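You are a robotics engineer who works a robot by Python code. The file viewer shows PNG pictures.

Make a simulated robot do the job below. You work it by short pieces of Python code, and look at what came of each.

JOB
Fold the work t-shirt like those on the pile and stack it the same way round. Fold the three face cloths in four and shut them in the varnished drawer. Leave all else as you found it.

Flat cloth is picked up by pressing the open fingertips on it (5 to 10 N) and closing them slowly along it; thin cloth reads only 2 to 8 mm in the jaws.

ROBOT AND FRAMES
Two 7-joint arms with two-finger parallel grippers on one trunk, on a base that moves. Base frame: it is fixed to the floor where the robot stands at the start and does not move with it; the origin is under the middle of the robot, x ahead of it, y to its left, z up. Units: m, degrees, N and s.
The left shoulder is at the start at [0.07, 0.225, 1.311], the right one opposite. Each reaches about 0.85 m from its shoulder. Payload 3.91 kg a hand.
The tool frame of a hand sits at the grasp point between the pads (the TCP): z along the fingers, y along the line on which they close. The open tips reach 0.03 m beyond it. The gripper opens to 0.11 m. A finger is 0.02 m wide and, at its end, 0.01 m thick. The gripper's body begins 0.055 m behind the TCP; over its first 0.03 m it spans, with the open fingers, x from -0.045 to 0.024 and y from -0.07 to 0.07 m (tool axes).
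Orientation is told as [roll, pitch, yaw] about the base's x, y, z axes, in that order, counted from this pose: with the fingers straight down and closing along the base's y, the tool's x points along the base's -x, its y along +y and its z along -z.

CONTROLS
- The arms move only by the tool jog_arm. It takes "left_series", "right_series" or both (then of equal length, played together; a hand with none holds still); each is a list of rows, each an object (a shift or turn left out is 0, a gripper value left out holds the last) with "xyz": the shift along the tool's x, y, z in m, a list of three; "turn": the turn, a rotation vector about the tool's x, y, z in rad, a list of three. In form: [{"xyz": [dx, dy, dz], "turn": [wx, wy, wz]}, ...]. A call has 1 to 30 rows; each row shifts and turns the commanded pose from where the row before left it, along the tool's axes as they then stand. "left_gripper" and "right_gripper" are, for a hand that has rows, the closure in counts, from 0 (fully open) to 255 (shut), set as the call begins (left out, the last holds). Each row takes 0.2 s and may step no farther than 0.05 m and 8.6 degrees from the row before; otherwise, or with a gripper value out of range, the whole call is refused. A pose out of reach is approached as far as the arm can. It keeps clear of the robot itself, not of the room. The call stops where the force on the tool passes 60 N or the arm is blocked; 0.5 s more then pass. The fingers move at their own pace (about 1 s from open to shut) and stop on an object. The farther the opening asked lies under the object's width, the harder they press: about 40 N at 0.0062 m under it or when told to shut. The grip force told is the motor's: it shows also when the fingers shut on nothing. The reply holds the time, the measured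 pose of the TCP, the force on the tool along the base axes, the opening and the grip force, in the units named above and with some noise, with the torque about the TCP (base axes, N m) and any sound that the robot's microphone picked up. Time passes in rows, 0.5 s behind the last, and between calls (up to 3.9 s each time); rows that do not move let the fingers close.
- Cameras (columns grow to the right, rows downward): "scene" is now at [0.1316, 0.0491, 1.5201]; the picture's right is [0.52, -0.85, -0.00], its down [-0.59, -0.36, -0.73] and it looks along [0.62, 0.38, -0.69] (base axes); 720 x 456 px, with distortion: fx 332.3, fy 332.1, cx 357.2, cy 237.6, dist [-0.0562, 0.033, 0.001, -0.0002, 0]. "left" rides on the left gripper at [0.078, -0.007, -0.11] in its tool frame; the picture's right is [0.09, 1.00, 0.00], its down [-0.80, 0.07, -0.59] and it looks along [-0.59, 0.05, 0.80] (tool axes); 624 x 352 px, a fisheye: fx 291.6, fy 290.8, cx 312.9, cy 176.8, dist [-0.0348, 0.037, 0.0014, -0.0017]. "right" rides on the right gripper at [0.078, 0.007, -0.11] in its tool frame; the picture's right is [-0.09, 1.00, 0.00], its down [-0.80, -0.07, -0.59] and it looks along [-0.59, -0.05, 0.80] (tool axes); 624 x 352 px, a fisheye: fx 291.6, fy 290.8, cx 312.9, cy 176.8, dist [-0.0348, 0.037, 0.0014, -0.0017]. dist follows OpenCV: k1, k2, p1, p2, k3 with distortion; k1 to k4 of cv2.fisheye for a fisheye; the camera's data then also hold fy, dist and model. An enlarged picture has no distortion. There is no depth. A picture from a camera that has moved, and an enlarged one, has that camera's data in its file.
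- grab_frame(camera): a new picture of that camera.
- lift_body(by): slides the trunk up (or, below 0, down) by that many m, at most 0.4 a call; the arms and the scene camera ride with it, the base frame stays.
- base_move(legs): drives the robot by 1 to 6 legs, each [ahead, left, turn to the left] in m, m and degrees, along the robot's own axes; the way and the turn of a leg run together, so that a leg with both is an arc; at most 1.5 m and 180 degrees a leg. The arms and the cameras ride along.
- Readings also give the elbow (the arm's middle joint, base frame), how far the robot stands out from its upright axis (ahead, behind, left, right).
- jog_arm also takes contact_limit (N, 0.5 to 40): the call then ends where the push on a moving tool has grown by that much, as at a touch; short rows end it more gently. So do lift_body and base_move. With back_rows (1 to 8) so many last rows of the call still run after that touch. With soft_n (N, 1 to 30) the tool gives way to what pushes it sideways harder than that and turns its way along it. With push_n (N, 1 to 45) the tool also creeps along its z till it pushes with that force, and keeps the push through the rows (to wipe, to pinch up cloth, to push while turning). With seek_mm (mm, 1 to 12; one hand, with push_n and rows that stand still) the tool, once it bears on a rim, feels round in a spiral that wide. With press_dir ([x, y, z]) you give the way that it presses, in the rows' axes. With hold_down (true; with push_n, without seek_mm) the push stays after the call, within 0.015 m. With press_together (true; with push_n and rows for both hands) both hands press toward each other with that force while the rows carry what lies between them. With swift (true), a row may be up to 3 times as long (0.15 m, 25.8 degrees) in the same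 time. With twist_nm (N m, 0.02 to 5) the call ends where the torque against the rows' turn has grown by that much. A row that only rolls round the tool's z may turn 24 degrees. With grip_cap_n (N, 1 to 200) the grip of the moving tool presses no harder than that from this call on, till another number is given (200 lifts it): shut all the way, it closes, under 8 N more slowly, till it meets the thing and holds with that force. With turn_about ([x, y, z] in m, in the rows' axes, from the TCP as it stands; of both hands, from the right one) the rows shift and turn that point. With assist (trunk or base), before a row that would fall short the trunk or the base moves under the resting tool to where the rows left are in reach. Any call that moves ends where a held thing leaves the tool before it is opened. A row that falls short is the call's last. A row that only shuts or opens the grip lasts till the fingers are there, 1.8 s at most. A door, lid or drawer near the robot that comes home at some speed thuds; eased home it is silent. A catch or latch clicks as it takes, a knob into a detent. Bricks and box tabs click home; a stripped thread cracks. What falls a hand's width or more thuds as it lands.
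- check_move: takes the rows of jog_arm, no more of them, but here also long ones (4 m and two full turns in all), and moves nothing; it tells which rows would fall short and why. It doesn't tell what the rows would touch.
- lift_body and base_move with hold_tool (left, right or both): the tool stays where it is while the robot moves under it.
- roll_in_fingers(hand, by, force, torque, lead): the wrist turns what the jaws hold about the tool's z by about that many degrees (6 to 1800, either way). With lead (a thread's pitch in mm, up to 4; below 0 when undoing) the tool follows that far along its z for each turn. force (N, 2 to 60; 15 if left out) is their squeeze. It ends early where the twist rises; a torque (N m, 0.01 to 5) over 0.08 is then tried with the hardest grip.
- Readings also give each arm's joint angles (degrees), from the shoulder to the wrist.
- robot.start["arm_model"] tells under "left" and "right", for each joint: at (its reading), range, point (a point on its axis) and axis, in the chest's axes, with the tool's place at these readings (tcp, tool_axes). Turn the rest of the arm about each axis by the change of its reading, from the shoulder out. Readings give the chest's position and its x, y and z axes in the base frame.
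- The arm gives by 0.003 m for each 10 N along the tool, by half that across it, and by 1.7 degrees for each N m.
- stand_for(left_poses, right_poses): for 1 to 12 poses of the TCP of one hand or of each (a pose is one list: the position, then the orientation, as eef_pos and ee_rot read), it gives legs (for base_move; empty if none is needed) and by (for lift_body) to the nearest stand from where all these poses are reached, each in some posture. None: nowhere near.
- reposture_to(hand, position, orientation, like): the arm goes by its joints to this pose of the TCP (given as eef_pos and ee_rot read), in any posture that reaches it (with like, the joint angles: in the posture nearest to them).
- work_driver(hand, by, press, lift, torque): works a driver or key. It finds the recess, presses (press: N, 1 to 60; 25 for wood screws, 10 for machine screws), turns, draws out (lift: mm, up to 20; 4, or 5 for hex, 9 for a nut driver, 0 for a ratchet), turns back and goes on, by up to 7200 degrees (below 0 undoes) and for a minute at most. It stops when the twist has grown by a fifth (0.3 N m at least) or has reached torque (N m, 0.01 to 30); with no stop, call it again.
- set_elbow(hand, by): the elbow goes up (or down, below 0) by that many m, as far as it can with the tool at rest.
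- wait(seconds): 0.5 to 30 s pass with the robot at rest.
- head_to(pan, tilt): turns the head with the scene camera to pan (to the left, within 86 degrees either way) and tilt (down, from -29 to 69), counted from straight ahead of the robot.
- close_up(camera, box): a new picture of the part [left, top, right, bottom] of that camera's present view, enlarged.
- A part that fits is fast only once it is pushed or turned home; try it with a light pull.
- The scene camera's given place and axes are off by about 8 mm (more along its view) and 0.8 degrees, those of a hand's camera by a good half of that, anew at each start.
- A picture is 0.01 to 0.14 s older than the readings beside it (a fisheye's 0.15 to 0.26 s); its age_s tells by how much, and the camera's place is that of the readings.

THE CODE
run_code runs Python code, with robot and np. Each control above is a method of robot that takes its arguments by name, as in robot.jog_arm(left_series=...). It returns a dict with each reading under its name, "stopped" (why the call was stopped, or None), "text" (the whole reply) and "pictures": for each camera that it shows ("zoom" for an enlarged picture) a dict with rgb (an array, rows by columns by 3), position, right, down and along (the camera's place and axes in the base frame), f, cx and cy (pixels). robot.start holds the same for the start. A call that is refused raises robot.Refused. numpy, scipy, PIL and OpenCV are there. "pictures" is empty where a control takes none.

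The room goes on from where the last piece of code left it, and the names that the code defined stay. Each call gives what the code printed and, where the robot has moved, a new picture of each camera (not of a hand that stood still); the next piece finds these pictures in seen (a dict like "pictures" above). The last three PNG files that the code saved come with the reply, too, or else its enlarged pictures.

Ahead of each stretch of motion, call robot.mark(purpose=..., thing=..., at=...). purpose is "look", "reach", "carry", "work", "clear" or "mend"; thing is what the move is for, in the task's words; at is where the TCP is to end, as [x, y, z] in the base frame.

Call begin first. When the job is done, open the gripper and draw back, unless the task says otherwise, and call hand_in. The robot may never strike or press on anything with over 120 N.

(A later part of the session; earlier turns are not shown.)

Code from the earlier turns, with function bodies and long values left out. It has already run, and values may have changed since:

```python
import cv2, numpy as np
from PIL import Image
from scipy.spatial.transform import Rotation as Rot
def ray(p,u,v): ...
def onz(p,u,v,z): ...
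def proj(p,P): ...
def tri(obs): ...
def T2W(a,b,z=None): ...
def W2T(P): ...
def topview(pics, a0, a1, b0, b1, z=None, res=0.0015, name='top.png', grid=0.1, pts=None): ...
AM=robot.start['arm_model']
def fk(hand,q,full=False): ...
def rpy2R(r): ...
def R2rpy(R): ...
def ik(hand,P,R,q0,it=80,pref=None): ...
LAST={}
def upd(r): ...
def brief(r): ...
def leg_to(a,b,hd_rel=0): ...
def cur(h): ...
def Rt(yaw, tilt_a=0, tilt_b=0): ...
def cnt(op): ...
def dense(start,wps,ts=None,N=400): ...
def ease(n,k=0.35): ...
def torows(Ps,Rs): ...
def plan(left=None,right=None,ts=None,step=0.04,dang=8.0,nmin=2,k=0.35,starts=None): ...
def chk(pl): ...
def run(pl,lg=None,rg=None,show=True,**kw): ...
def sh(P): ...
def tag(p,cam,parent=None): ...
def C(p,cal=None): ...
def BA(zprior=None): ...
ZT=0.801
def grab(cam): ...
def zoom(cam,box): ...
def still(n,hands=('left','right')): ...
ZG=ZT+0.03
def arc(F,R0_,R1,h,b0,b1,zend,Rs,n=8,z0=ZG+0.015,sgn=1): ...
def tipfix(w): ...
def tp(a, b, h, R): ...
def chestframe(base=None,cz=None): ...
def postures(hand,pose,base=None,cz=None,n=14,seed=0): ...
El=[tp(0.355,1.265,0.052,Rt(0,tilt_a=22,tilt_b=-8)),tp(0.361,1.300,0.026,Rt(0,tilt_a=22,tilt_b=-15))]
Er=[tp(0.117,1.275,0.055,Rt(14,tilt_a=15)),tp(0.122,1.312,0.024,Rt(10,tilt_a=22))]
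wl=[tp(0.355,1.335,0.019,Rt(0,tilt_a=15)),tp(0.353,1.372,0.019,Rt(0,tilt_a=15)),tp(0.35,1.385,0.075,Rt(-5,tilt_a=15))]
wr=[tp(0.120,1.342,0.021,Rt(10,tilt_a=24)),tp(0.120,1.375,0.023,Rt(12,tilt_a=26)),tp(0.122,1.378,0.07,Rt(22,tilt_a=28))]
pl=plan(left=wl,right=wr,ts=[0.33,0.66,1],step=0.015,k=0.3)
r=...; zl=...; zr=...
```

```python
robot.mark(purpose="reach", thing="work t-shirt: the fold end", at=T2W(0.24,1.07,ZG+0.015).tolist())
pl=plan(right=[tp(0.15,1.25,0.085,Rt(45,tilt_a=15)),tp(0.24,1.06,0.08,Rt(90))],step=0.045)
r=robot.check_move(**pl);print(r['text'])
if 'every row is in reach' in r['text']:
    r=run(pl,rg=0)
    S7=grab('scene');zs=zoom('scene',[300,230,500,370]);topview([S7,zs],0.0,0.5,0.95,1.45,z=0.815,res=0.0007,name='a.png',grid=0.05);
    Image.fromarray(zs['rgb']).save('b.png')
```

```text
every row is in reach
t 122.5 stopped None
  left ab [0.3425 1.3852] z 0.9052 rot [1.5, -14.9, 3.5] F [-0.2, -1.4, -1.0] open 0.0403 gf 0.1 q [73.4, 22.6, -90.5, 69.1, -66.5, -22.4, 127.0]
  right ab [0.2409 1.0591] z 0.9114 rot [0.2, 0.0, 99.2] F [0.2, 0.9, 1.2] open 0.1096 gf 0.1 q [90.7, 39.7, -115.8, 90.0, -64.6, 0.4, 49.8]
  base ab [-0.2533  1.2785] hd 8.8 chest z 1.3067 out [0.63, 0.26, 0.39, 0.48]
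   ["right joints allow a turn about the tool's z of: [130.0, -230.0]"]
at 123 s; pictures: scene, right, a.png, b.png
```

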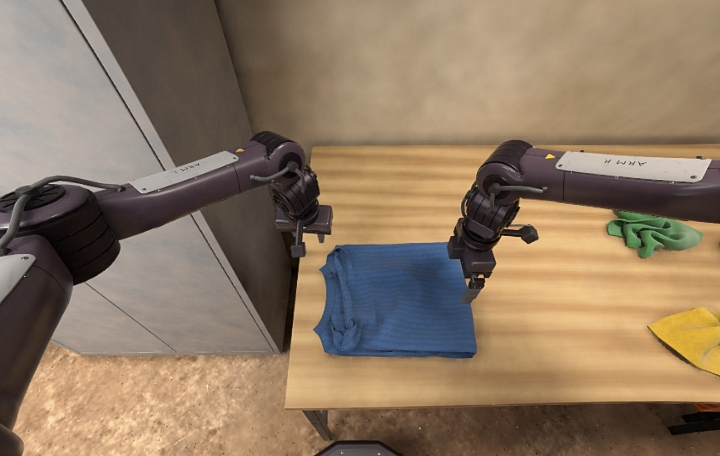

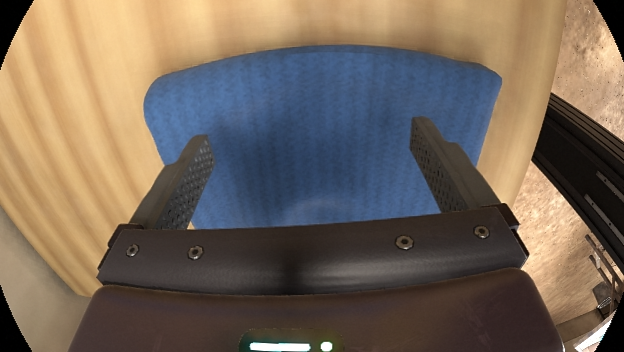

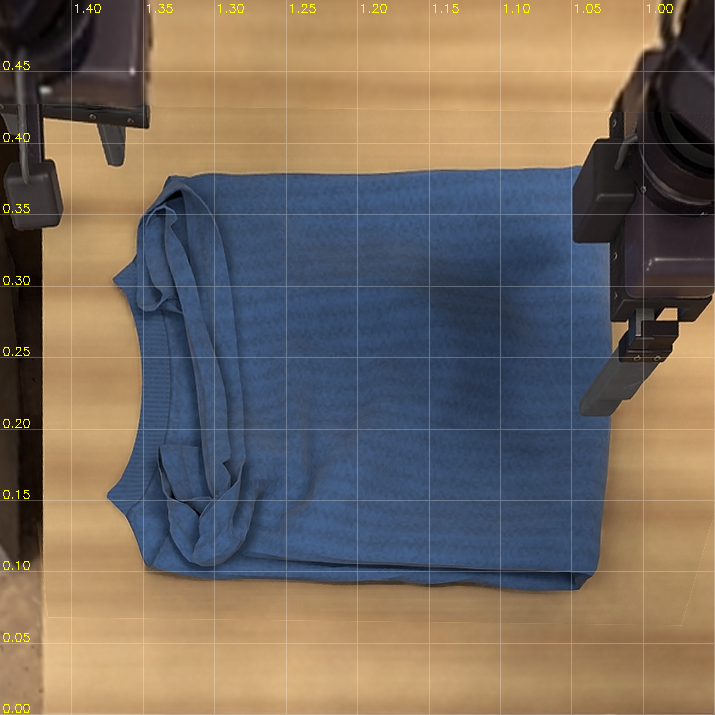

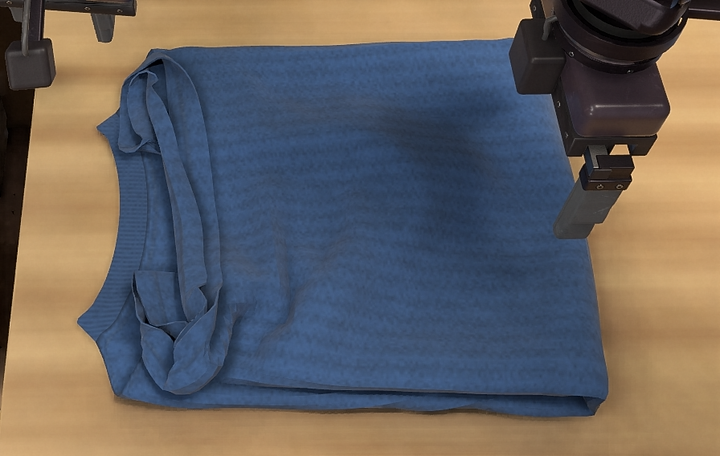

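```python
robot.mark(purpose="work", thing="work t-shirt: hold it and smooth the hem", at=T2W(0.33,1.38,ZG+0.011).tolist())
pl=plan(left=[tp(0.335,1.30,0.06,Rt(-55,tilt_a=5)),tp(0.330,1.262,0.035,Rt(-90))],right=[tp(0.24,1.07,0.035,Rt(90)),tp(0.24,1.075,0.012,Rt(90))],step=0.03)
chk(pl)
r=run(pl,lg=cnt(0.035),show=False)
r=run(still(5,('right',)),push_n=8,hold_down=True)
pl=plan(left=[tp(0.330,1.266,0.013,Rt(-90)),tp(0.330,1.31,0.011,Rt(-90)),tp(0.330,1.385,0.011,Rt(-90)),tp(0.31,1.39,0.05,Rt(-90))],step=0.016,k=0.3)
r=run(pl)
zs=zoom('scene',[300,230,500,370])
```

```text
15 rows: every row is in reach
t 129.4 stopped None
  left ab [0.3312 1.2615] z 0.8655 rot [-0.2, 0.1, -81.0] F [1.2, -0.5, 0.9] open 0.0353 gf 0.1 q [57.2, -11.4, -33.3, 22.4, -61.6, -65.0, -2.4]
  right ab [0.2396 1.0752] z 0.8395 rot [-0.1, 0.0, 98.9] F [0.4, -0.1, 5.7] open 0.1099 gf 0.5 q [81.2, 33.5, -116.9, 81.1, -57.4, -2.9, 48.4]
  base ab [-0.2533  1.2785] hd 8.8 chest z 1.3092 out [0.64, 0.26, 0.29, 0.46]
   ["right joints allow a turn about the tool's z of: [140.0, -230.0]"]
t 134.0 stopped None
  left ab [0.3093 1.3905] z 0.881 rot [0.2, -0.2, -81.0] F [1.6, -2.8, -0.3] open 0.0353 gf 0.1 q [38.7, -3.4, -1.6, 51.8, -84.6, -91.5, -1.8]
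  right ab [0.2401 1.0756] z 0.8389 rot [-0.1, 0.0, 98.9] F [-0.8, -0.1, 7.1] open 0.1096 gf 0.1 q [81.1, 33.3, -116.9, 80.6, -57.4, -2.7, 48.2]
  base ab [-0.2533  1.2785] hd 8.8 chest z 1.309 out [0.62, 0.26, 0.28, 0.46]
   ["left joints allow a turn about the tool's z of: [170.0, -10.0]"]
at 134 s; pictures: scene, right, left, 180_zoom.png
```

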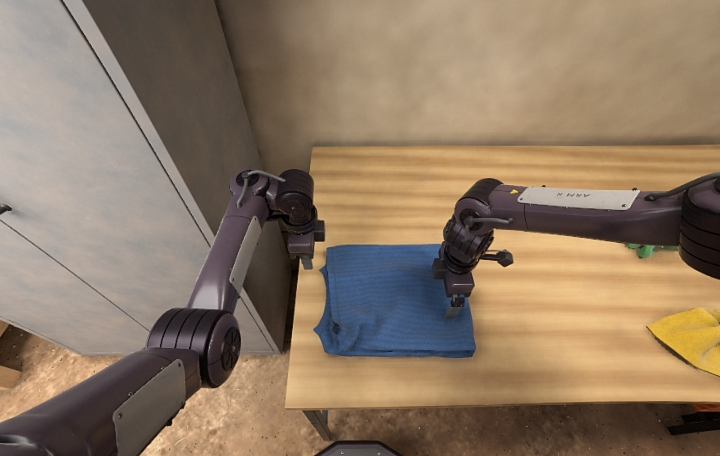

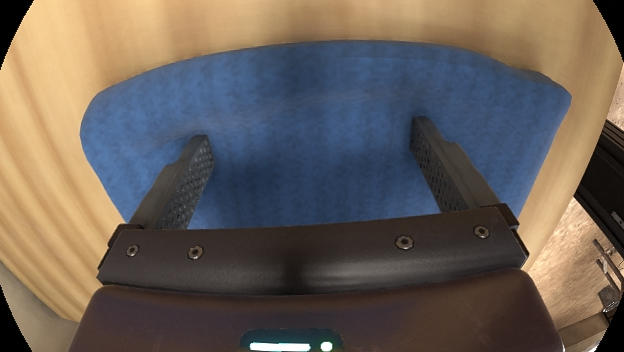

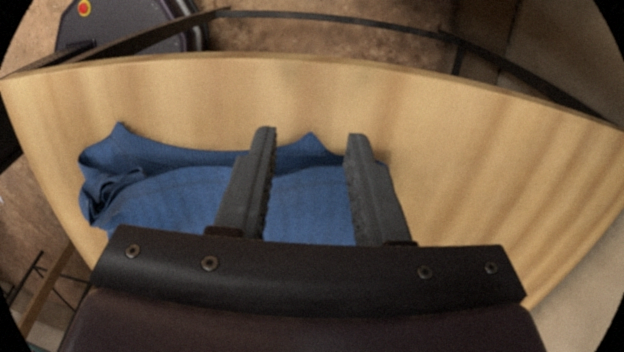

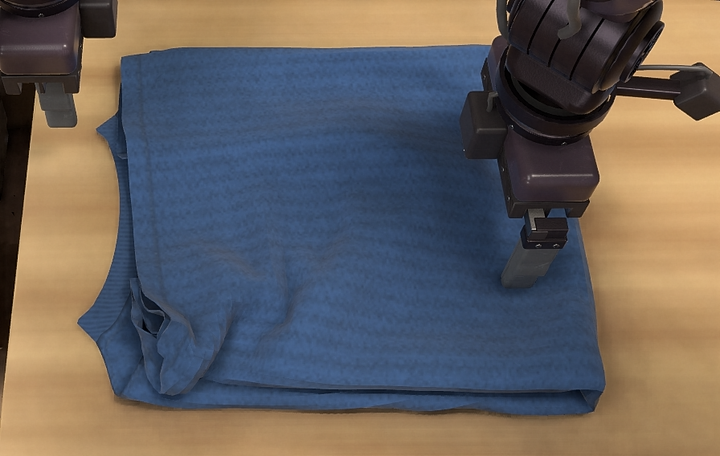

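```python
robot.mark(purpose="work", thing="work t-shirt: smooth the near hem corner", at=T2W(0.135,1.385,ZG+0.011).tolist())
pl=plan(left=[tp(0.22,1.30,0.06,Rt(-90)),tp(0.152,1.245,0.04,Rt(-90)),tp(0.150,1.248,0.013,Rt(-90)),tp(0.143,1.31,0.011,Rt(-90)),tp(0.136,1.385,0.011,Rt(-90)),tp(0.16,1.39,0.05,Rt(-90))],ts=[0.17,0.34,0.46,0.66,0.88,1],step=0.03,nmin=29,k=0.2)
r=robot.check_move(**pl);print(len(pl['left_series']),r['text'])
if 'every row is in reach' in r['text']:
    r=run(pl)
    zs=zoom('scene',[300,230,500,370])
```

```text
29 every row is in reach
t 142.4 stopped None
  left ab [0.1596 1.3907] z 0.8812 rot [0.0, 0.0, -81.0] F [0.2, -1.9, 0.5] open 0.0353 gf 0.0 q [-3.3, -2.3, -13.5, 105.9, -13.1, -103.5, -63.5]
  right ab [0.2399 1.0755] z 0.8386 rot [-0.2, 0.0, 98.9] F [-0.5, 1.2, 8.0] open 0.1096 gf 0.1 q [81.0, 33.2, -116.9, 80.3, -57.2, -2.6, 48.1]
  base ab [-0.2533  1.2785] hd 8.8 chest z 1.3092 out [0.57, 0.26, 0.28, 0.46]
   ["left joints allow a turn about the tool's z of: [60.0, -30.0]"]
at 142 s; pictures: scene, left, 185_zoom.png
```

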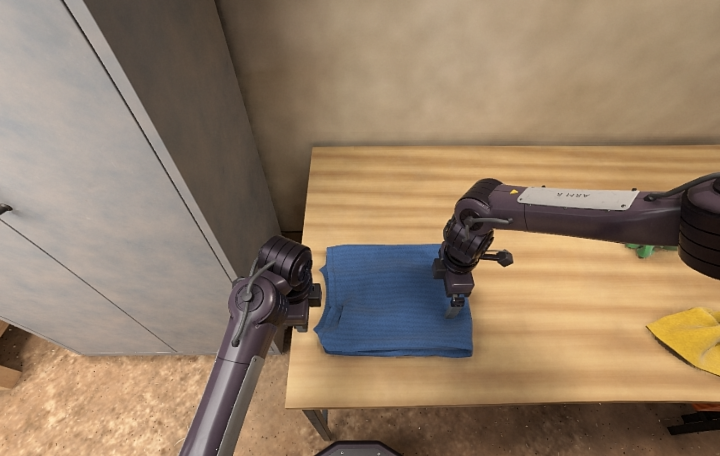

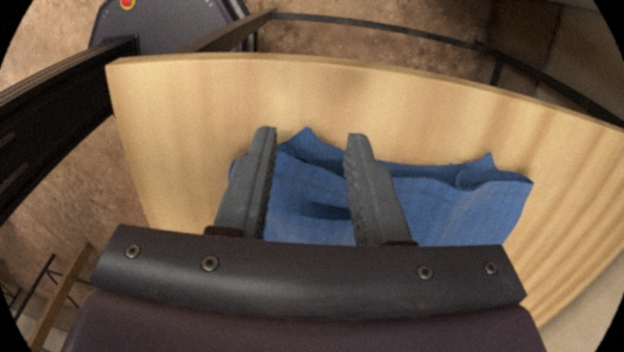

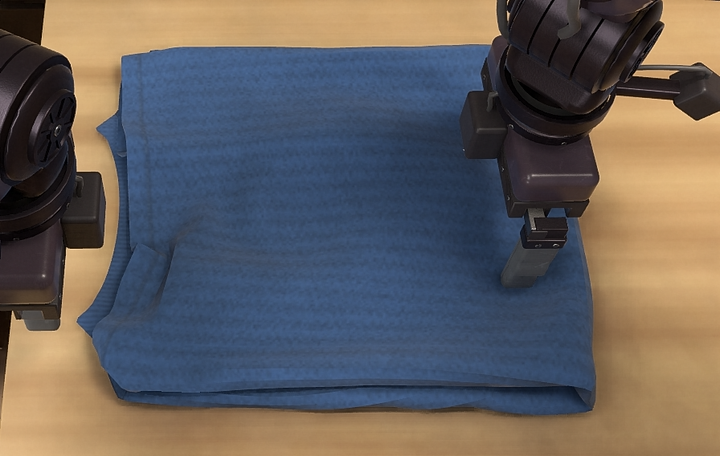

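```python
PRr,_=cur('right');pr=W2T(PRr);hz=PRr[2]-ZG
plf=np.array([0.24,1.287]);c0=(pr+plf)/2;half=(plf-pr)/2;c1=np.array([0.022+np.linalg.norm(half),1.25])
def rotw(hl,hr,n=6,ang=92):
    wl=[];wr=[]
    for i in range(1,n+1):
        t=i/n;th=np.radians(ang*t);M=np.array([[np.cos(th),-np.sin(th)],[np.sin(th),np.cos(th)]]);c=c0+(c1-c0)*np.array([t**1.5,t])
        wl.append(tp(*(c+M@half),hl,Rt(-90+ang*t)));wr.append(tp(*(c-M@half),hr,Rt(90+ang*t)))
    return wl,wr
app=[tp(0.225,1.30,0.05,Rt(-90)),tp(*plf,0.012,Rt(-90))]
wl,wr=rotw(0.008,hz)
p1=plan(left=app,step=0.045);p2=plan(left=wl,right=wr,ts=np.arange(1,7)/6,starts={'left':app[-1]},step=0.045,k=0)
chk({'left_series':p1['left_series']+p2['left_series'],'right_series':still(len(p1['left_series']))['right_series']+p2['right_series']})
```

```text
17 rows: left hand would fall short: row 5, 11, 12, 13, 14, 15, 16, 17 (row 5: the arm would meet the robot's body; short by 0.019 m and 0.0 degrees; another posture of the arm reaches the last pose; with assist the robot looks for a place from which the rows are in reach)
at 142 s; pictures: scene
```

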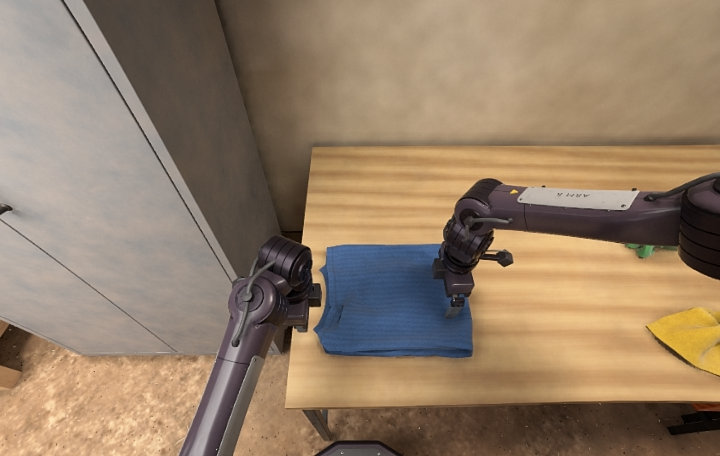

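```python
robot.mark(purpose="reach", thing="work t-shirt: the open end", at=T2W(0.24,1.287,ZG+0.008).tolist())
r=robot.base_move(legs=[leg_to(-0.285,1.16)],hold_tool='right');brief(r)
PRr,_=cur('right');pr=W2T(PRr);hz=PRr[2]-ZG
c0=(pr+plf)/2;half=(plf-pr)/2;c1=np.array([0.022+np.linalg.norm(half),1.22])
app=[tp(0.235,1.285,0.045,Rt(-90)),tp(*plf,0.012,Rt(-90))]
wl,wr=rotw(0.008,hz)
p1=plan(left=app,step=0.045);p2=plan(left=wl,right=wr,ts=np.arange(1,7)/6,starts={'left':app[-1]},step=0.045,k=0)
chk({'left_series':p1['left_series']+p2['left_series'],'right_series':still(len(p1['left_series']))['right_series']+p2['right_series']})
```

```text
t 145.3 stopped None
  left ab [0.1267 1.2745] z 0.881 rot [0.0, 0.0, -80.8] F [1.2, 0.0, 0.5] open 0.0353 gf 0.1 q [-3.4, -2.3, -13.5, 106.0, -13.1, -103.4, -63.5]
  right ab [0.2402 1.0761] z 0.8387 rot [-0.2, 0.0, 99.0] F [-1.2, -2.5, 6.3] open 0.1096 gf 0.0 q [77.6, 13.0, -112.4, 63.7, -62.1, -0.4, 52.9]
  base ab [-0.2891  1.1605] hd 8.9 chest z 1.3091 out [0.6, 0.26, 0.28, 0.36]
17 rows: left hand would fall short: row 14, 15, 16, 17 (row 14: the arm would meet the robot's body; short by 0.02 m and 8.0 degrees; another posture of the arm reaches the last pose; with assist the robot looks for a place from which the rows are in reach)
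at 145 s; pictures: scene, left
```

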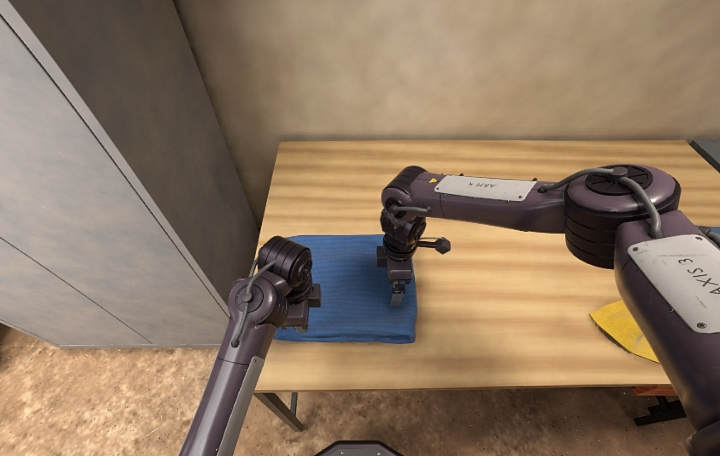

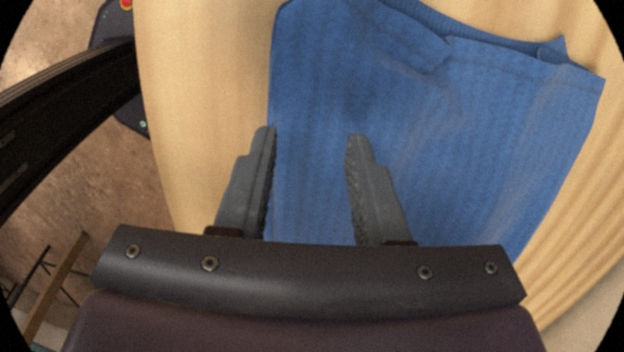

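```python
def test(c1_,lean=0,leanR=0):
    global c1
    c1=np.array(c1_);wl=[];wr=[];n=6;ang=92
    for i in range(1,n+1):
        t=i/n;th=np.radians(ang*t);M=np.array([[np.cos(th),-np.sin(th)],[np.sin(th),np.cos(th)]]);c=c0+(c1-c0)*np.array([t**1.5,t])
        Ry=lambda d:Rot.from_euler('y',d,degrees=True).as_matrix()
        wl.append(tp(*(c+M@half),0.008+0.01*np.sin(np.radians(lean*t)),Rt(-90+ang*t)@Ry(-lean*t)));wr.append(tp(*(c-M@half),hz,Rt(90+ang*t)@Ry(leanR*t)))
    p2=plan(left=wl,right=wr,ts=np.arange(1,7)/6,starts={'left':app[-1]},step=0.045,k=0)
    print(c1_,lean,wl[-1][1][:,2],wr[-1][1][:,2]);chk({'left_series':p1['left_series']+p2['left_series'],'right_series':still(len(p1['left_series']))['right_series']+p2['right_series']})
    return wl,wr
test([0.128,1.25]);test([0.128,1.22],15);test([0.19,1.24]);test([0.128,1.27]);
```

```text
[0.128, 1.25] 0 [ 0.  0. -1.] [ 0.  0. -1.]
17 rows: left hand would fall short: row 14, 15, 16, 17 (row 14: the arm would meet the robot's body; short by 0.019 m and 8.0 degrees; another posture of the arm reaches the last pose; with assist the robot looks for a place from which the rows are in reach)
right hand would fall short: row 17 (row 17: the arm would meet the robot's body; short by 0.012 m and 4.0 degrees; the last pose is in reach with the trunk moved by -0.05 m; with assist the robot looks for a place from which the rows are in reach)
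[0.128, 1.22] 15 [ 0.2541  0.0493 -0.9659] [ 0.  0. -1.]
17 rows: every row is in reach
[0.19, 1.24] 0 [ 0.  0. -1.] [ 0.  0. -1.]
17 rows: left hand would fall short: row 14, 15, 16, 17 (row 14: the arm would meet the robot's body; short by 0.007 m and 4.0 degrees; another posture of the arm reaches the last pose; with assist the robot looks for a place from which the rows are in reach)
right hand would fall short: row 15, 16, 17 (row 15: the arm would meet the robot's body; short by 0.008 m and 3.0 degrees; no clear posture reaches the last pose from here; it does with the base 0.071 m ahead and 0.071 to the left; it does with the tool turned by [25.0, -17.0, 0.0] degrees about the base axes; with assist the robot looks for a place from which the rows are in reach)
[0.128, 1.27] 0 [ 0.  0. -1.] [ 0.  0. -1.]
17 rows: left hand would fall short: row 14, 15, 16, 17 (row 14: the arm would meet the robot's body; short by 0.009 m and 4.0 degrees; another posture of the arm reaches the last pose; with assist the robot looks for a place from which the rows are in reach)
right hand would fall short: row 16, 17 (row 16: the arm would meet the robot's body; short by 0.021 m and 7.0 degrees; the last pose is in reach with the trunk moved by -0.1 m; with assist the robot looks for a place from which the rows are in reach)
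at 145 s; pictures: scene
```

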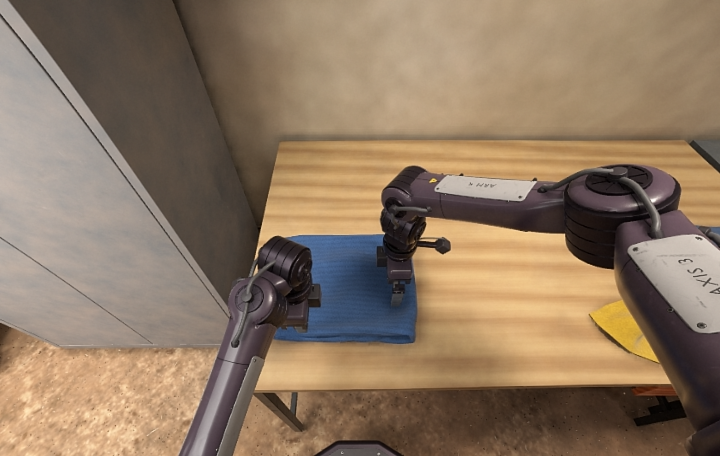

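```python
r=run(plan(left=app,step=0.03,k=0.6),lg=0,show=False)
robot.mark(purpose="work", thing="work t-shirt: turn it so the collar end juts over the edge", at=T2W(0.022,1.22,ZG+0.008).tolist())
r=run(still(4),push_n=6)
c1=np.array([0.128,1.22]);hl=cur('left')[0][2]-ZG;hz=cur('right')[0][2]-ZG
Ry=lambda d:Rot.from_euler('y',d,degrees=True).as_matrix()
wl=[];wr=[]
for i in range(1,7):
    t=i/6;th=np.radians(92*t);M=np.array([[np.cos(th),-np.sin(th)],[np.sin(th),np.cos(th)]]);c=c0+(c1-c0)*np.array([t**1.5,t]);hf=half*(1+0.015*min(1,3*t))
    wl.append(tp(*(c+M@hf),hl+0.008*np.sin(np.radians(15*t)),Rt(-90+92*t)@Ry(-15*t)));wr.append(tp(*(c-M@hf),hz,Rt(90+92*t)))
pl=plan(left=wl,right=wr,ts=np.arange(1,7)/6,nmin=26,k=0.5)
r=robot.check_move(**pl);print(len(pl['left_series']),r['text'])
if 'every row is in reach' in r['text']:
    r=run(pl,push_n=6)
    S7=grab('scene');topview([S7],-0.15,0.45,0.95,1.5,z=0.815,res=0.0008,name='a.png',grid=0.05);
```

```text
t 148.3 stopped None
  left ab [0.2404 1.2879] z 0.8404 rot [-0.3, 0.1, -80.8] F [2.1, -0.7, 4.1] open 0.1099 gf 0.1 q [16.7, -3.6, -9.0, 76.7, -13.2, -94.0, -66.8]
  right ab [0.2404 1.077 ] z 0.8387 rot [-0.2, 0.1, 99.0] F [-1.7, -1.5, 5.7] open 0.1096 gf 0.0 q [77.6, 13.1, -112.3, 63.8, -62.1, -0.6, 52.9]
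  base ab [-0.289   1.1607] hd 9.0 chest z 1.3092 out [0.6, 0.26, 0.28, 0.36]
   ["left joints allow a turn about the tool's z of: [170.0, -180.0]", "right joints allow a turn about the tool's z of: [140.0, -250.0]"]
26 every row is in reach
t 154.2 stopped None
  left ab [0.0144 1.2181] z 0.839 rot [-0.5, -15.9, 10.8] F [2.0, 2.0, 12.0] open 0.1099 gf 0.0 q [-2.2, 25.6, -65.7, 115.0, 52.1, -81.4, 18.2]
  right ab [0.2366 1.2247] z 0.839 rot [0.3, -0.2, -169.5] F [1.9, -1.6, 4.8] open 0.1096 gf 0.2 q [81.4, -18.2, -135.7, 43.5, -52.1, 23.1, -18.6]
  base ab [-0.2891  1.1608] hd 9.0 chest z 1.3092 out [0.63, 0.26, 0.41, 0.29]
   ["left joints allow a turn about the tool's z of: [360.0, -140.0]", "right joints allow a turn about the tool's z of: [270.0, -160.0]"]
at 154 s; pictures: scene, right, left, a.png
```

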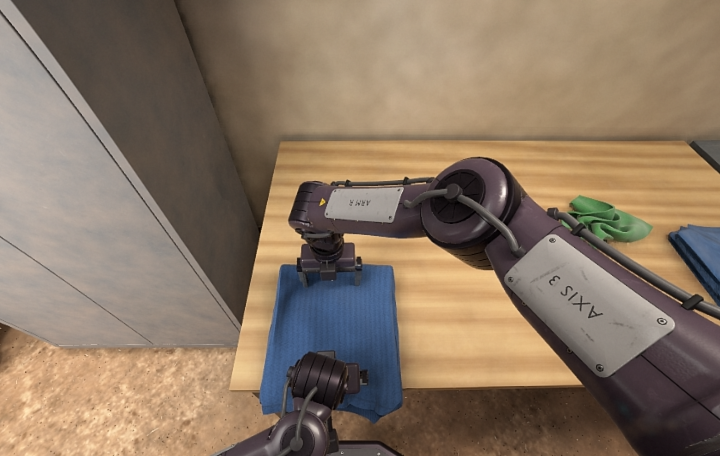

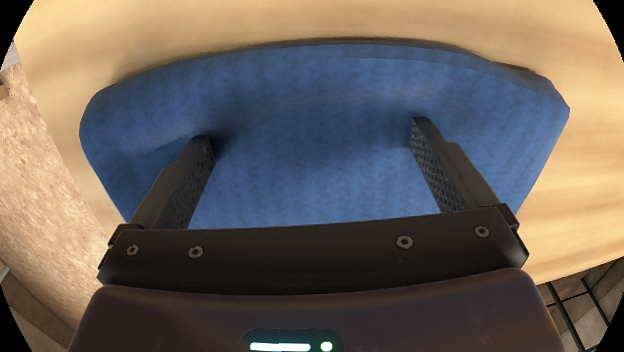

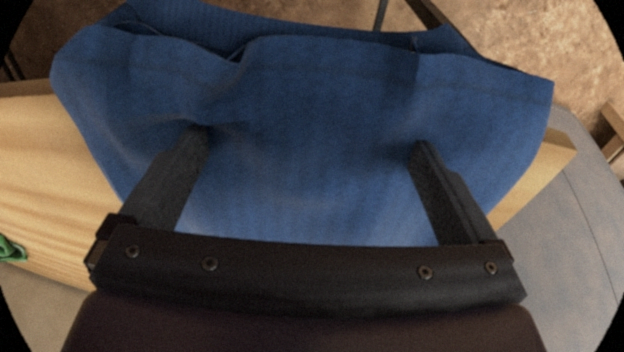

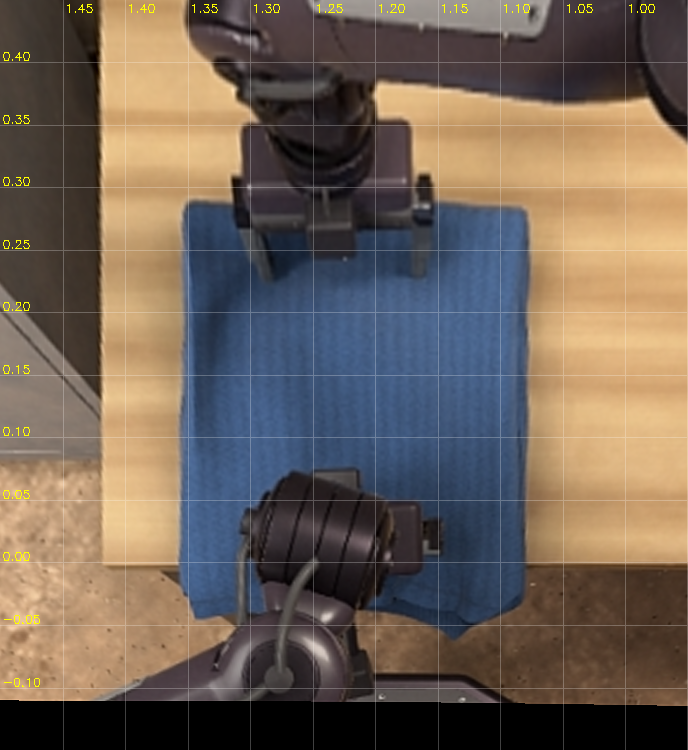

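```python
robot.mark(purpose="reach", thing="folded work t-shirt: its collar end", at=T2W(-0.035,1.3255,ZT).tolist())
Pl,Rl=cur('left');Pr,Rr=cur('right')
pl=plan(left=[(Pl+[0,0,0.035],Rl),tp(0.025,1.25,0.075,Rt(-20,tilt_a=25))],right=[(Pr+[0,0,0.035],Rr),tp(0.235,1.16,0.085,Rt(155,tilt_a=10))],ts=[0.4,1],step=0.04)
r=robot.check_move(**pl);print(len(pl['left_series']),r['text'])
if 'every row is in reach' in r['text']:
    r=run(pl,show=False)
    r=robot.base_move(legs=[leg_to(-0.53,1.2175)]);brief(r)
    GL=Rt(-90,tilt_a=90);GR=Rt(90,tilt_a=90)
    wl=[tp(-0.16,1.325,0.04,Rt(-60,tilt_a=60)),tp(-0.10,1.3255,-0.005,GL)];wr=[tp(-0.085,1.12,0.07,Rt(115,tilt_a=50)),tp(-0.10,1.1095,-0.005,GR)]
    pl=plan(left=wl,right=wr,ts=[0.55,1],step=0.045);chk(pl)
    for h,w in(('left',wl),('right',wr)):postures(h,w[-1],n=8)
```

```text
8 every row is in reach
t 159.8 stopped None
  left ab [-0.2237  1.3056] z 0.8994 rot [9.1, -22.6, -12.6] F [1.5, -0.3, -1.8] open 0.1099 gf 0.1 q [21.2, 43.7, -90.3, 129.9, 46.0, -85.3, 24.5]
  right ab [-0.0068  1.2174] z 0.9129 rot [-4.6, 8.9, 163.7] F [-0.6, 1.6, 0.9] open 0.1096 gf 0.0 q [89.2, 7.3, -115.5, 79.0, -61.1, -5.6, 7.4]
  base ab [-0.5251  1.221 ] hd 8.8 chest z 1.3091 out [0.59, 0.26, 0.48, 0.32]
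18 rows: right hand would fall short: row 18 (row 18: joint 3, 6 at its end (1 is at the shoulder); short by 0.005 m and 2.0 degrees; another posture of the arm reaches the last pose; with assist the robot looks for a place from which the rows are in reach)
    left [ -0.  15. -77.  60.  79.   6. -46.] margin 5 elbow [ 0.07  0.28 -0.29]
    left [ -8.  13. -62.  64.  69.  18. -53.] margin 15 elbow [ 0.04  0.27 -0.29]
    left [ -29.  -17.    3.   76.  -15.   41. -113.] margin 6 elbow [-0.05  0.13 -0.26]
    right [ -1.  16. -76.  61.  78.   7. -46.] margin 6 elbow [ 0.07 -0.29 -0.29]
    right [ -8.  14. -61.  65.  68.  18. -53.] margin 16 elbow [ 0.04 -0.28 -0.29]
    right [ -29.  -17.    4.   76.  -16.   40. -114.] margin 6 elbow [-0.05 -0.14 -0.26]
at 160 s; pictures: scene, right, left
```

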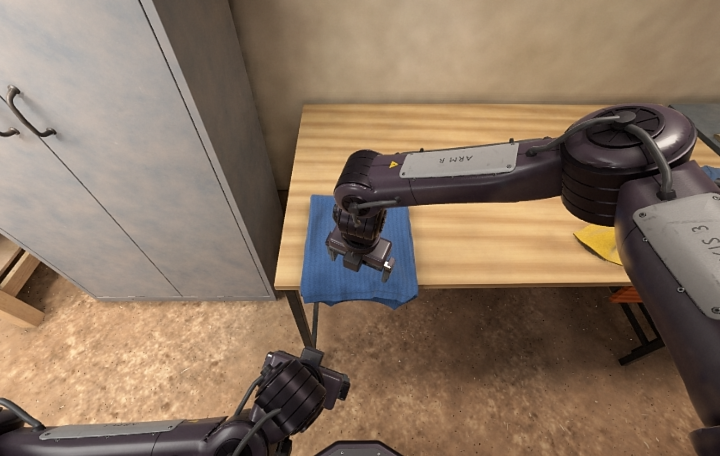

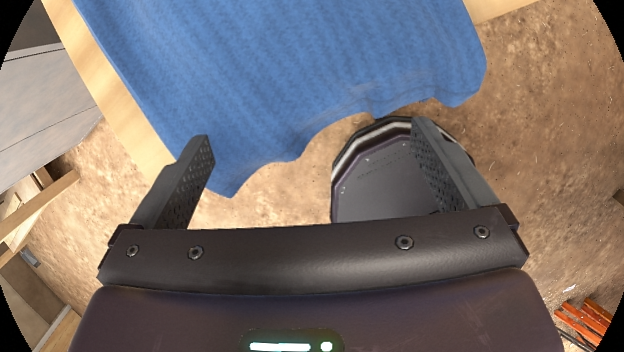

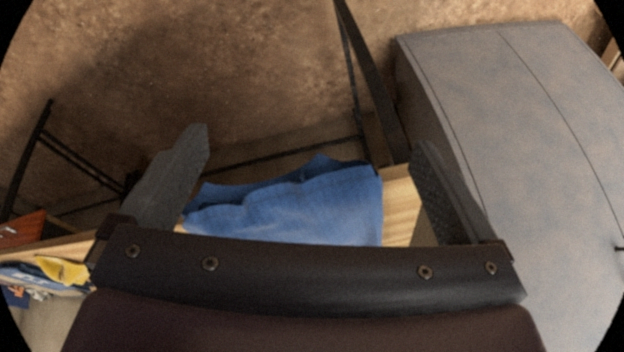

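```python
def repo(hand,pose,like):
    c,Rc=chestframe();q,e,er=ik(hand,Rc.T@(pose[0]-c),Rc.T@pose[1],like,it=40)
    print('target q',q.round(0),round(e,4))
    r=robot.reposture_to(hand=hand,position=pose[0].round(4).tolist(),orientation=R2rpy(pose[1]).round(2).tolist(),like=[float(x) for x in q]);brief(r);return r
r=repo('right',tp(-0.10,1.07,0.09,Rt(90,tilt_a=62)),[-20,12,-20,100,20,-15,-80])
wl=[tp(-0.16,1.325,0.04,Rt(-60,tilt_a=60)),tp(-0.09,1.3255,-0.005,GL)];wr=[tp(-0.105,1.09,0.04,Rt(90,tilt_a=78)),tp(-0.09,1.1095,-0.005,GR)]
pl=plan(left=wl,right=wr,ts=[0.6,1],step=0.045)
r=robot.check_move(**pl);print(len(pl['left_series']),r['text'])
if 'every row is in reach' in r['text']:
    r=run(pl,lg=cnt(0.09),rg=cnt(0.09))
```

```text
target q [-32.  21. -32. 120.  36. -21. -86.] 0.0
t 164.4 stopped None
  left ab [-0.2242  1.3045] z 0.8997 rot [9.1, -22.5, -12.7] F [1.1, -0.4, -1.9] open 0.1099 gf 0.0 q [20.4, 43.4, -89.4, 129.6, 46.1, -85.2, 23.8]
  right ab [-0.1262  1.07  ] z 0.9054 rot [-62.2, 0.1, 98.9] F [-1.4, -0.4, 4.1] open 0.1096 gf 0.0 q [-32.2, 21.7, -32.1, 120.4, 36.3, -20.9, -85.9]
  base ab [-0.5251  1.221 ] hd 8.8 chest z 1.3099 out [0.45, 0.26, 0.48, 0.4]
17 every row is in reach
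t 168.8 stopped None
  left ab [-0.1194  1.3276] z 0.7959 rot [89.9, -0.1, -80.9] F [0.5, -2.6, -5.7] open 0.0891 gf 0.0 q [49.4, 0.0, -146.8, 67.8, -57.9, -114.6, 119.2]
  right ab [-0.1205  1.1096] z 0.796 rot [-89.6, -0.1, 99.1] F [-3.3, -3.2, 3.8] open 0.0917 gf 0.0 q [-19.8, 5.4, -35.1, 72.7, 42.3, 32.9, -72.0]
  base ab [-0.5251  1.221 ] hd 8.8 chest z 1.3092 out [0.43, 0.26, 0.29, 0.32]
   ["left joints allow a turn about the tool's z of: [60.0, -50.0]", "right joints allow a turn about the tool's z of: [110.0, -120.0]"]
at 169 s; pictures: scene, right, left
```

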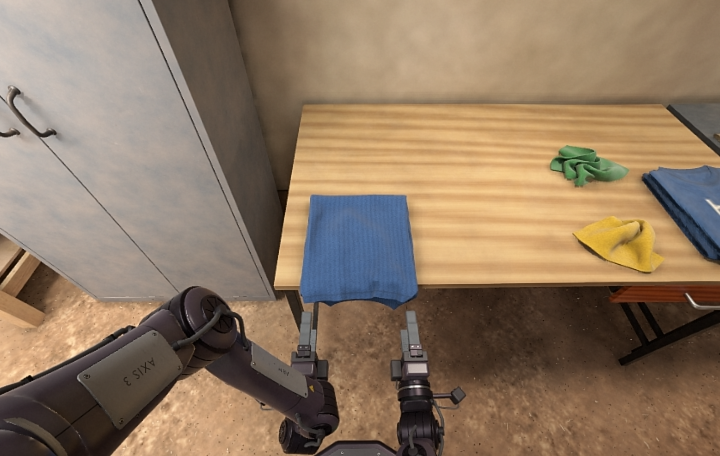

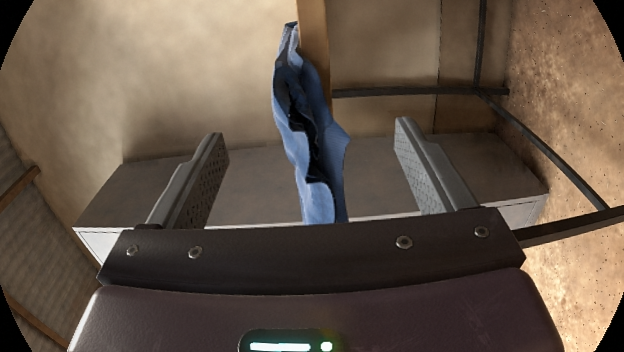

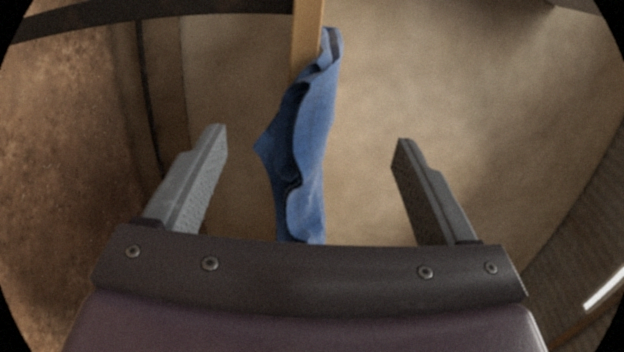

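```python
def both(a,h,tilt,bc=1.2175,w=0.108): return tp(a,bc+w,h,Rt(-90,tilt_a=tilt)),tp(a,bc-w,h,Rt(90,tilt_a=tilt))
def plan2(ws,**k): return plan(left=[w[0] for w in ws],right=[w[1] for w in ws],**k)
def long_rows(ws):
    out={}
    for i,h in enumerate(('left','right')):
        p=[cur(h)]+[w[i] for w in ws];out[h+'_series']=torows([x[0] for x in p],[x[1] for x in p])
    return out
ws=[both(-0.005,0.0,90),both(0.0,0.1,80),both(0.02,0.25,65),both(0.04,0.40,55),both(0.03,0.33,45),both(0.06,0.2,25),both(0.07,0.06,-10)]
print(robot.check_move(**long_rows(ws))['text'])
q0=np.array(LAST['left_joint angles']);q1=np.array(LAST['right_joint angles']);c,Rc=chestframe()
for t in np.linspace(0,1,9):
    P,R=fk('left',q0+(q1-q0)*t);W=c+Rc@(P+R[:,2]*0.03);print(round(t,2),W2T(W),round(W[2],3))
zl=zoom('left',[220,10,400,250]);zr=zoom('right',[220,10,400,250]);Image.fromarray(np.hstack([zl['rgb'],zr['rgb']])).save('b.png')
```

```text
left hand would fall short: row 1, 2 (row 1: joint 3, 5 at its end (1 is at the shoulder); short by 0.038 m and 0.0 degrees; another posture of the arm reaches the last pose; with assist the robot looks for a place from which the rows are in reach)
0.0 [-0.0917  1.3267] 0.798
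0.12 [-0.1737  1.3075] 0.704
0.25 [-0.2718  1.2316] 0.641
0.38 [-0.3351  1.1187] 0.632
0.5 [-0.3265  1.0177] 0.668
0.62 [-0.2508  0.9809] 0.717
0.75 [-0.1529  1.0349] 0.752
0.88 [-0.089   1.1666] 0.773
1.0 [-0.0918  1.3298] 0.798
at 169 s; pictures: scene, b.png
```

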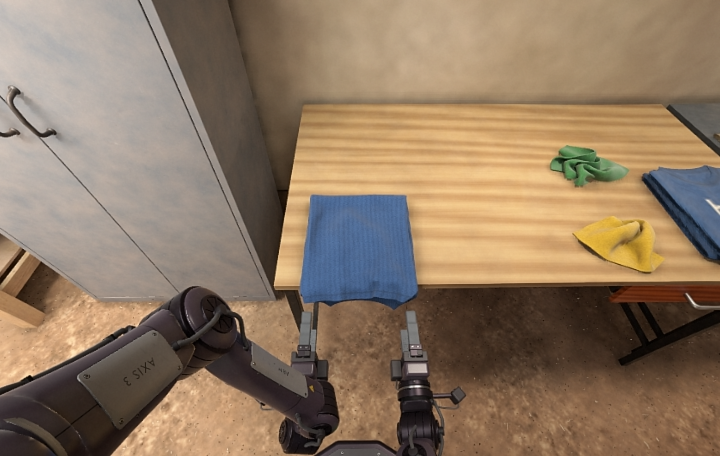

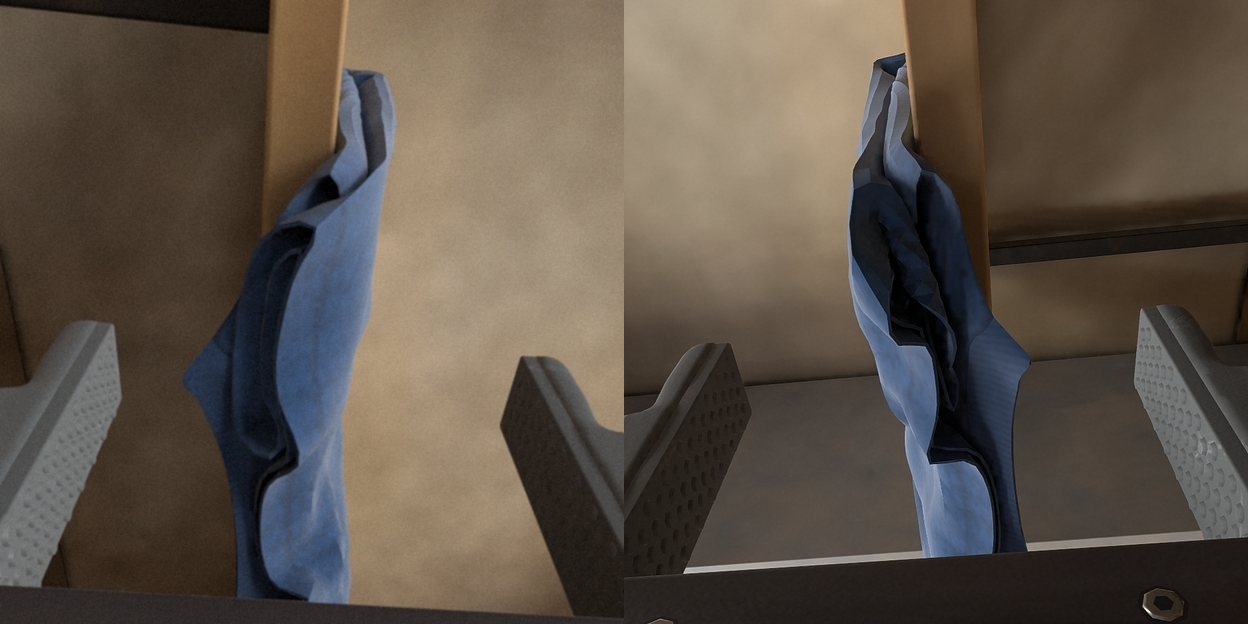

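```python
def swivel(hand,q,pose,sgn,steps=200):
    c,Rc=chestframe();P=Rc.T@(pose[0]-c);R=Rc.T@pose[1];lo,hi=np.array(AM[hand]['range']).T;q=np.array(q,float);prev=None;tr=[]
    for k in range(steps):
        p,r,pts,axs=fk(hand,q,True);J=np.vstack([np.cross(axs,p-pts).T,0.3*axs.T])
        e=np.r_[P-p,0.3*Rot.from_matrix(R@r.T).as_rotvec()];n=np.linalg.svd(J)[2][-1]
        if prev is None: n=n*np.sign(n[2])*sgn
        elif n@prev<0:n=-n
        prev=n;q=q+np.degrees(np.linalg.pinv(J)@e)+n*3
        if (q<lo).any() or (q>hi).any():break
        tr.append((q.copy(),pts[3]))
    return tr
def follow(hand,q,poses,base=None,cz=None):
    c,Rc=chestframe(base,cz)
    for p in poses:q,e,er=ik(hand,Rc.T@(p[0]-c),Rc.T@p[1],q,it=15)
    return q,e,er
for a_,b_,h_,t_ in[(-0.11,1.33,0.0,70),(-0.12,1.33,0.0,60),(-0.14,1.33,0.0,50),(-0.11,1.38,0.0,60),(-0.11,1.33,-0.03,60),(-0.11,1.33,0.06,60)]:
    pose=tp(a_,b_,h_,Rt(-90,tilt_a=t_));fp,fr=dense(cur('left'),[pose]);ss=np.linspace(0,1,8)
    q,e,er=follow('left',LAST['left_joint angles'],list(zip(fp(ss),fr(ss).as_matrix())))
    tr=swivel('left',q,pose,1)
    print((a_,b_,h_,t_),q.round(0),round(e,3),'->',len(tr),tr[-1][0].round(0) if tr else None, 'max j5',max(t[0][4] for t in tr).round(0) if tr else None)
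```

```text
(-0.11, 1.33, 0.0, 70) [  60.    6. -142.   89.  -70. -101.  122.] 0.0 -> 6 [  55.    7. -137.   86.  -83. -105.  132.] max j5 -72.0
(-0.12, 1.33, 0.0, 60) [  67.    3. -145.   97.  -72.  -89.  127.] 0.0 -> 5 [  65.    2. -144.   95.  -83.  -89.  137.] max j5 -74.0
(-0.14, 1.33, 0.0, 50) [  75.    1. -146.  106.  -63.  -76.  124.] 0.018 -> 0 None max j5 None
(-0.11, 1.38, 0.0, 60) [  72.    0. -146.  100.  -74.  -85.  141.] 0.068 -> 0 None max j5 None
(-0.11, 1.33, -0.03, 60) [  68.   -3. -146.   92.  -60.  -83.  124.] 0.047 -> 0 None max j5 None
(-0.11, 1.33, 0.06, 60) [  69.   16. -132.  109.  -77.  -94.  117.] 0.0 -> 3 [  67.   17. -129.  108.  -84.  -95.  122.] max j5 -79.0
at 169 s; pictures: none, as the robot has not moved
```

```python
robot.mark(purpose="mend", thing="left arm's posture for the level grip", at=T2W(-0.24,1.33,ZT).tolist())
r=upd(robot.base_move(legs=[leg_to(-0.67,1.2175)]))
try:
    r=repo('left',tp(-0.20,1.3255,0.0,GL),[-15,5,-30,68,36,35,-75])
except robot.Refused as e: print('refused',e)
```

```text
target q [-15.   4. -34.  70.  40.  31. -73.] 0.0
t 175.6 stopped None
  left ab [-0.2296  1.3261] z 0.8006 rot [90.0, 0.1, -80.9] F [2.1, -1.4, -5.8] open 0.0891 gf 0.1 q [-14.9, 4.0, -34.4, 70.0, 40.8, 30.8, -72.5]
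  right ab [-0.2664  1.1077] z 0.796 rot [-89.6, -0.1, 99.3] F [-2.8, -1.6, 3.1] open 0.0917 gf 0.1 q [-19.8, 5.4, -35.1, 72.6, 42.3, 32.8, -72.0]
  base ab [-0.6731  1.215 ] hd 9.0 chest z 1.3092 out [0.47, 0.26, 0.31, 0.32]
at 176 s; pictures: scene, right, left
```

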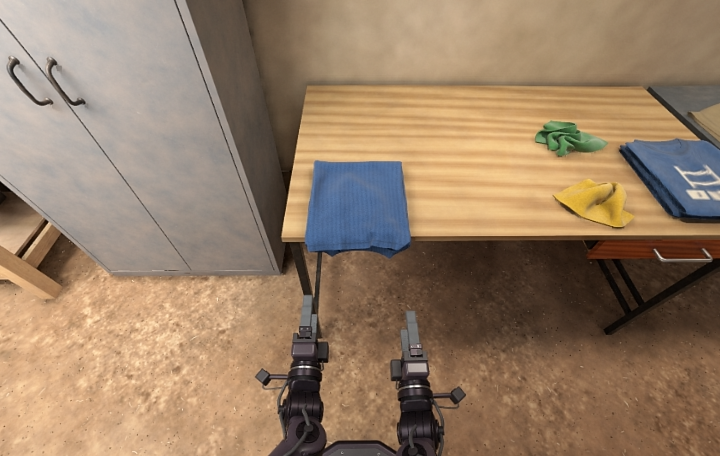

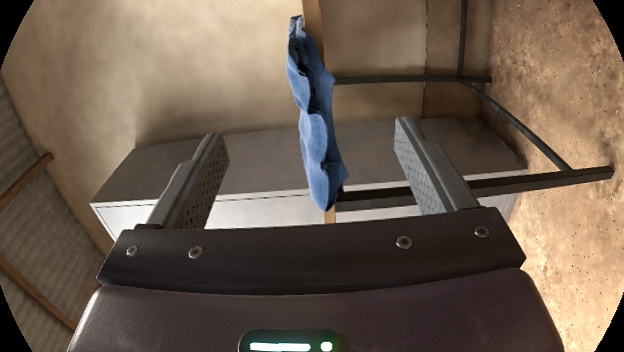

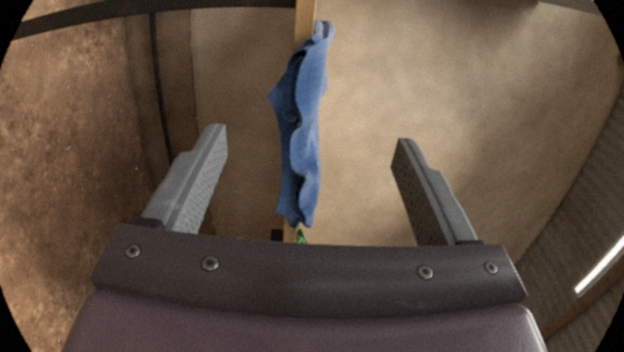

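```python
robot.mark(purpose="reach", thing="folded work t-shirt: its collar end", at=T2W(-0.036,1.3255,ZT).tolist())
r=upd(robot.base_move(legs=[leg_to(-0.535,1.2175)]))
S7=grab('scene');zs=zoom('scene',[280,180,440,320]);topview([zs],-0.15,0.35,1.0,1.45,z=0.801,res=0.0007,name='a.png',grid=0.05);
pl=plan2([both(-0.06,0.001,90),both(-0.007,0.001,90)],step=0.02,k=0.6)
chk(pl)
r=run(pl)
zl=zoom('left',[200,30,420,250]);zr=zoom('right',[200,30,420,250]);Image.fromarray(np.hstack([zl['rgb'],zr['rgb']])).save('b.png')
zs=zoom('scene',[280,230,440,330]);Image.fromarray(zs['rgb']).save('c.png')
```

```text
8 rows: every row is in reach
t 179.7 stopped None
  left ab [-0.0365  1.3252] z 0.802 rot [90.1, -0.1, -80.9] F [2.5, -0.1, -7.3] open 0.0891 gf 0.2 q [-6.9, 1.5, -32.9, 63.5, 38.1, 28.8, -72.4]
  right ab [-0.0365  1.1095] z 0.8023 rot [-90.0, -0.2, 98.9] F [-3.4, -3.1, 2.2] open 0.0917 gf 0.0 q [-7.4, 2.5, -32.4, 64.5, 38.0, 28.5, -71.7]
  base ab [-0.534   1.2201] hd 9.2 chest z 1.3092 out [0.52, 0.26, 0.3, 0.3]
   ["left joints allow a turn about the tool's z of: [140.0, -80.0]", "right joints allow a turn about the tool's z of: [90.0, -140.0]"]
at 180 s; pictures: scene, right, left, a.png, b.png, c.png
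```

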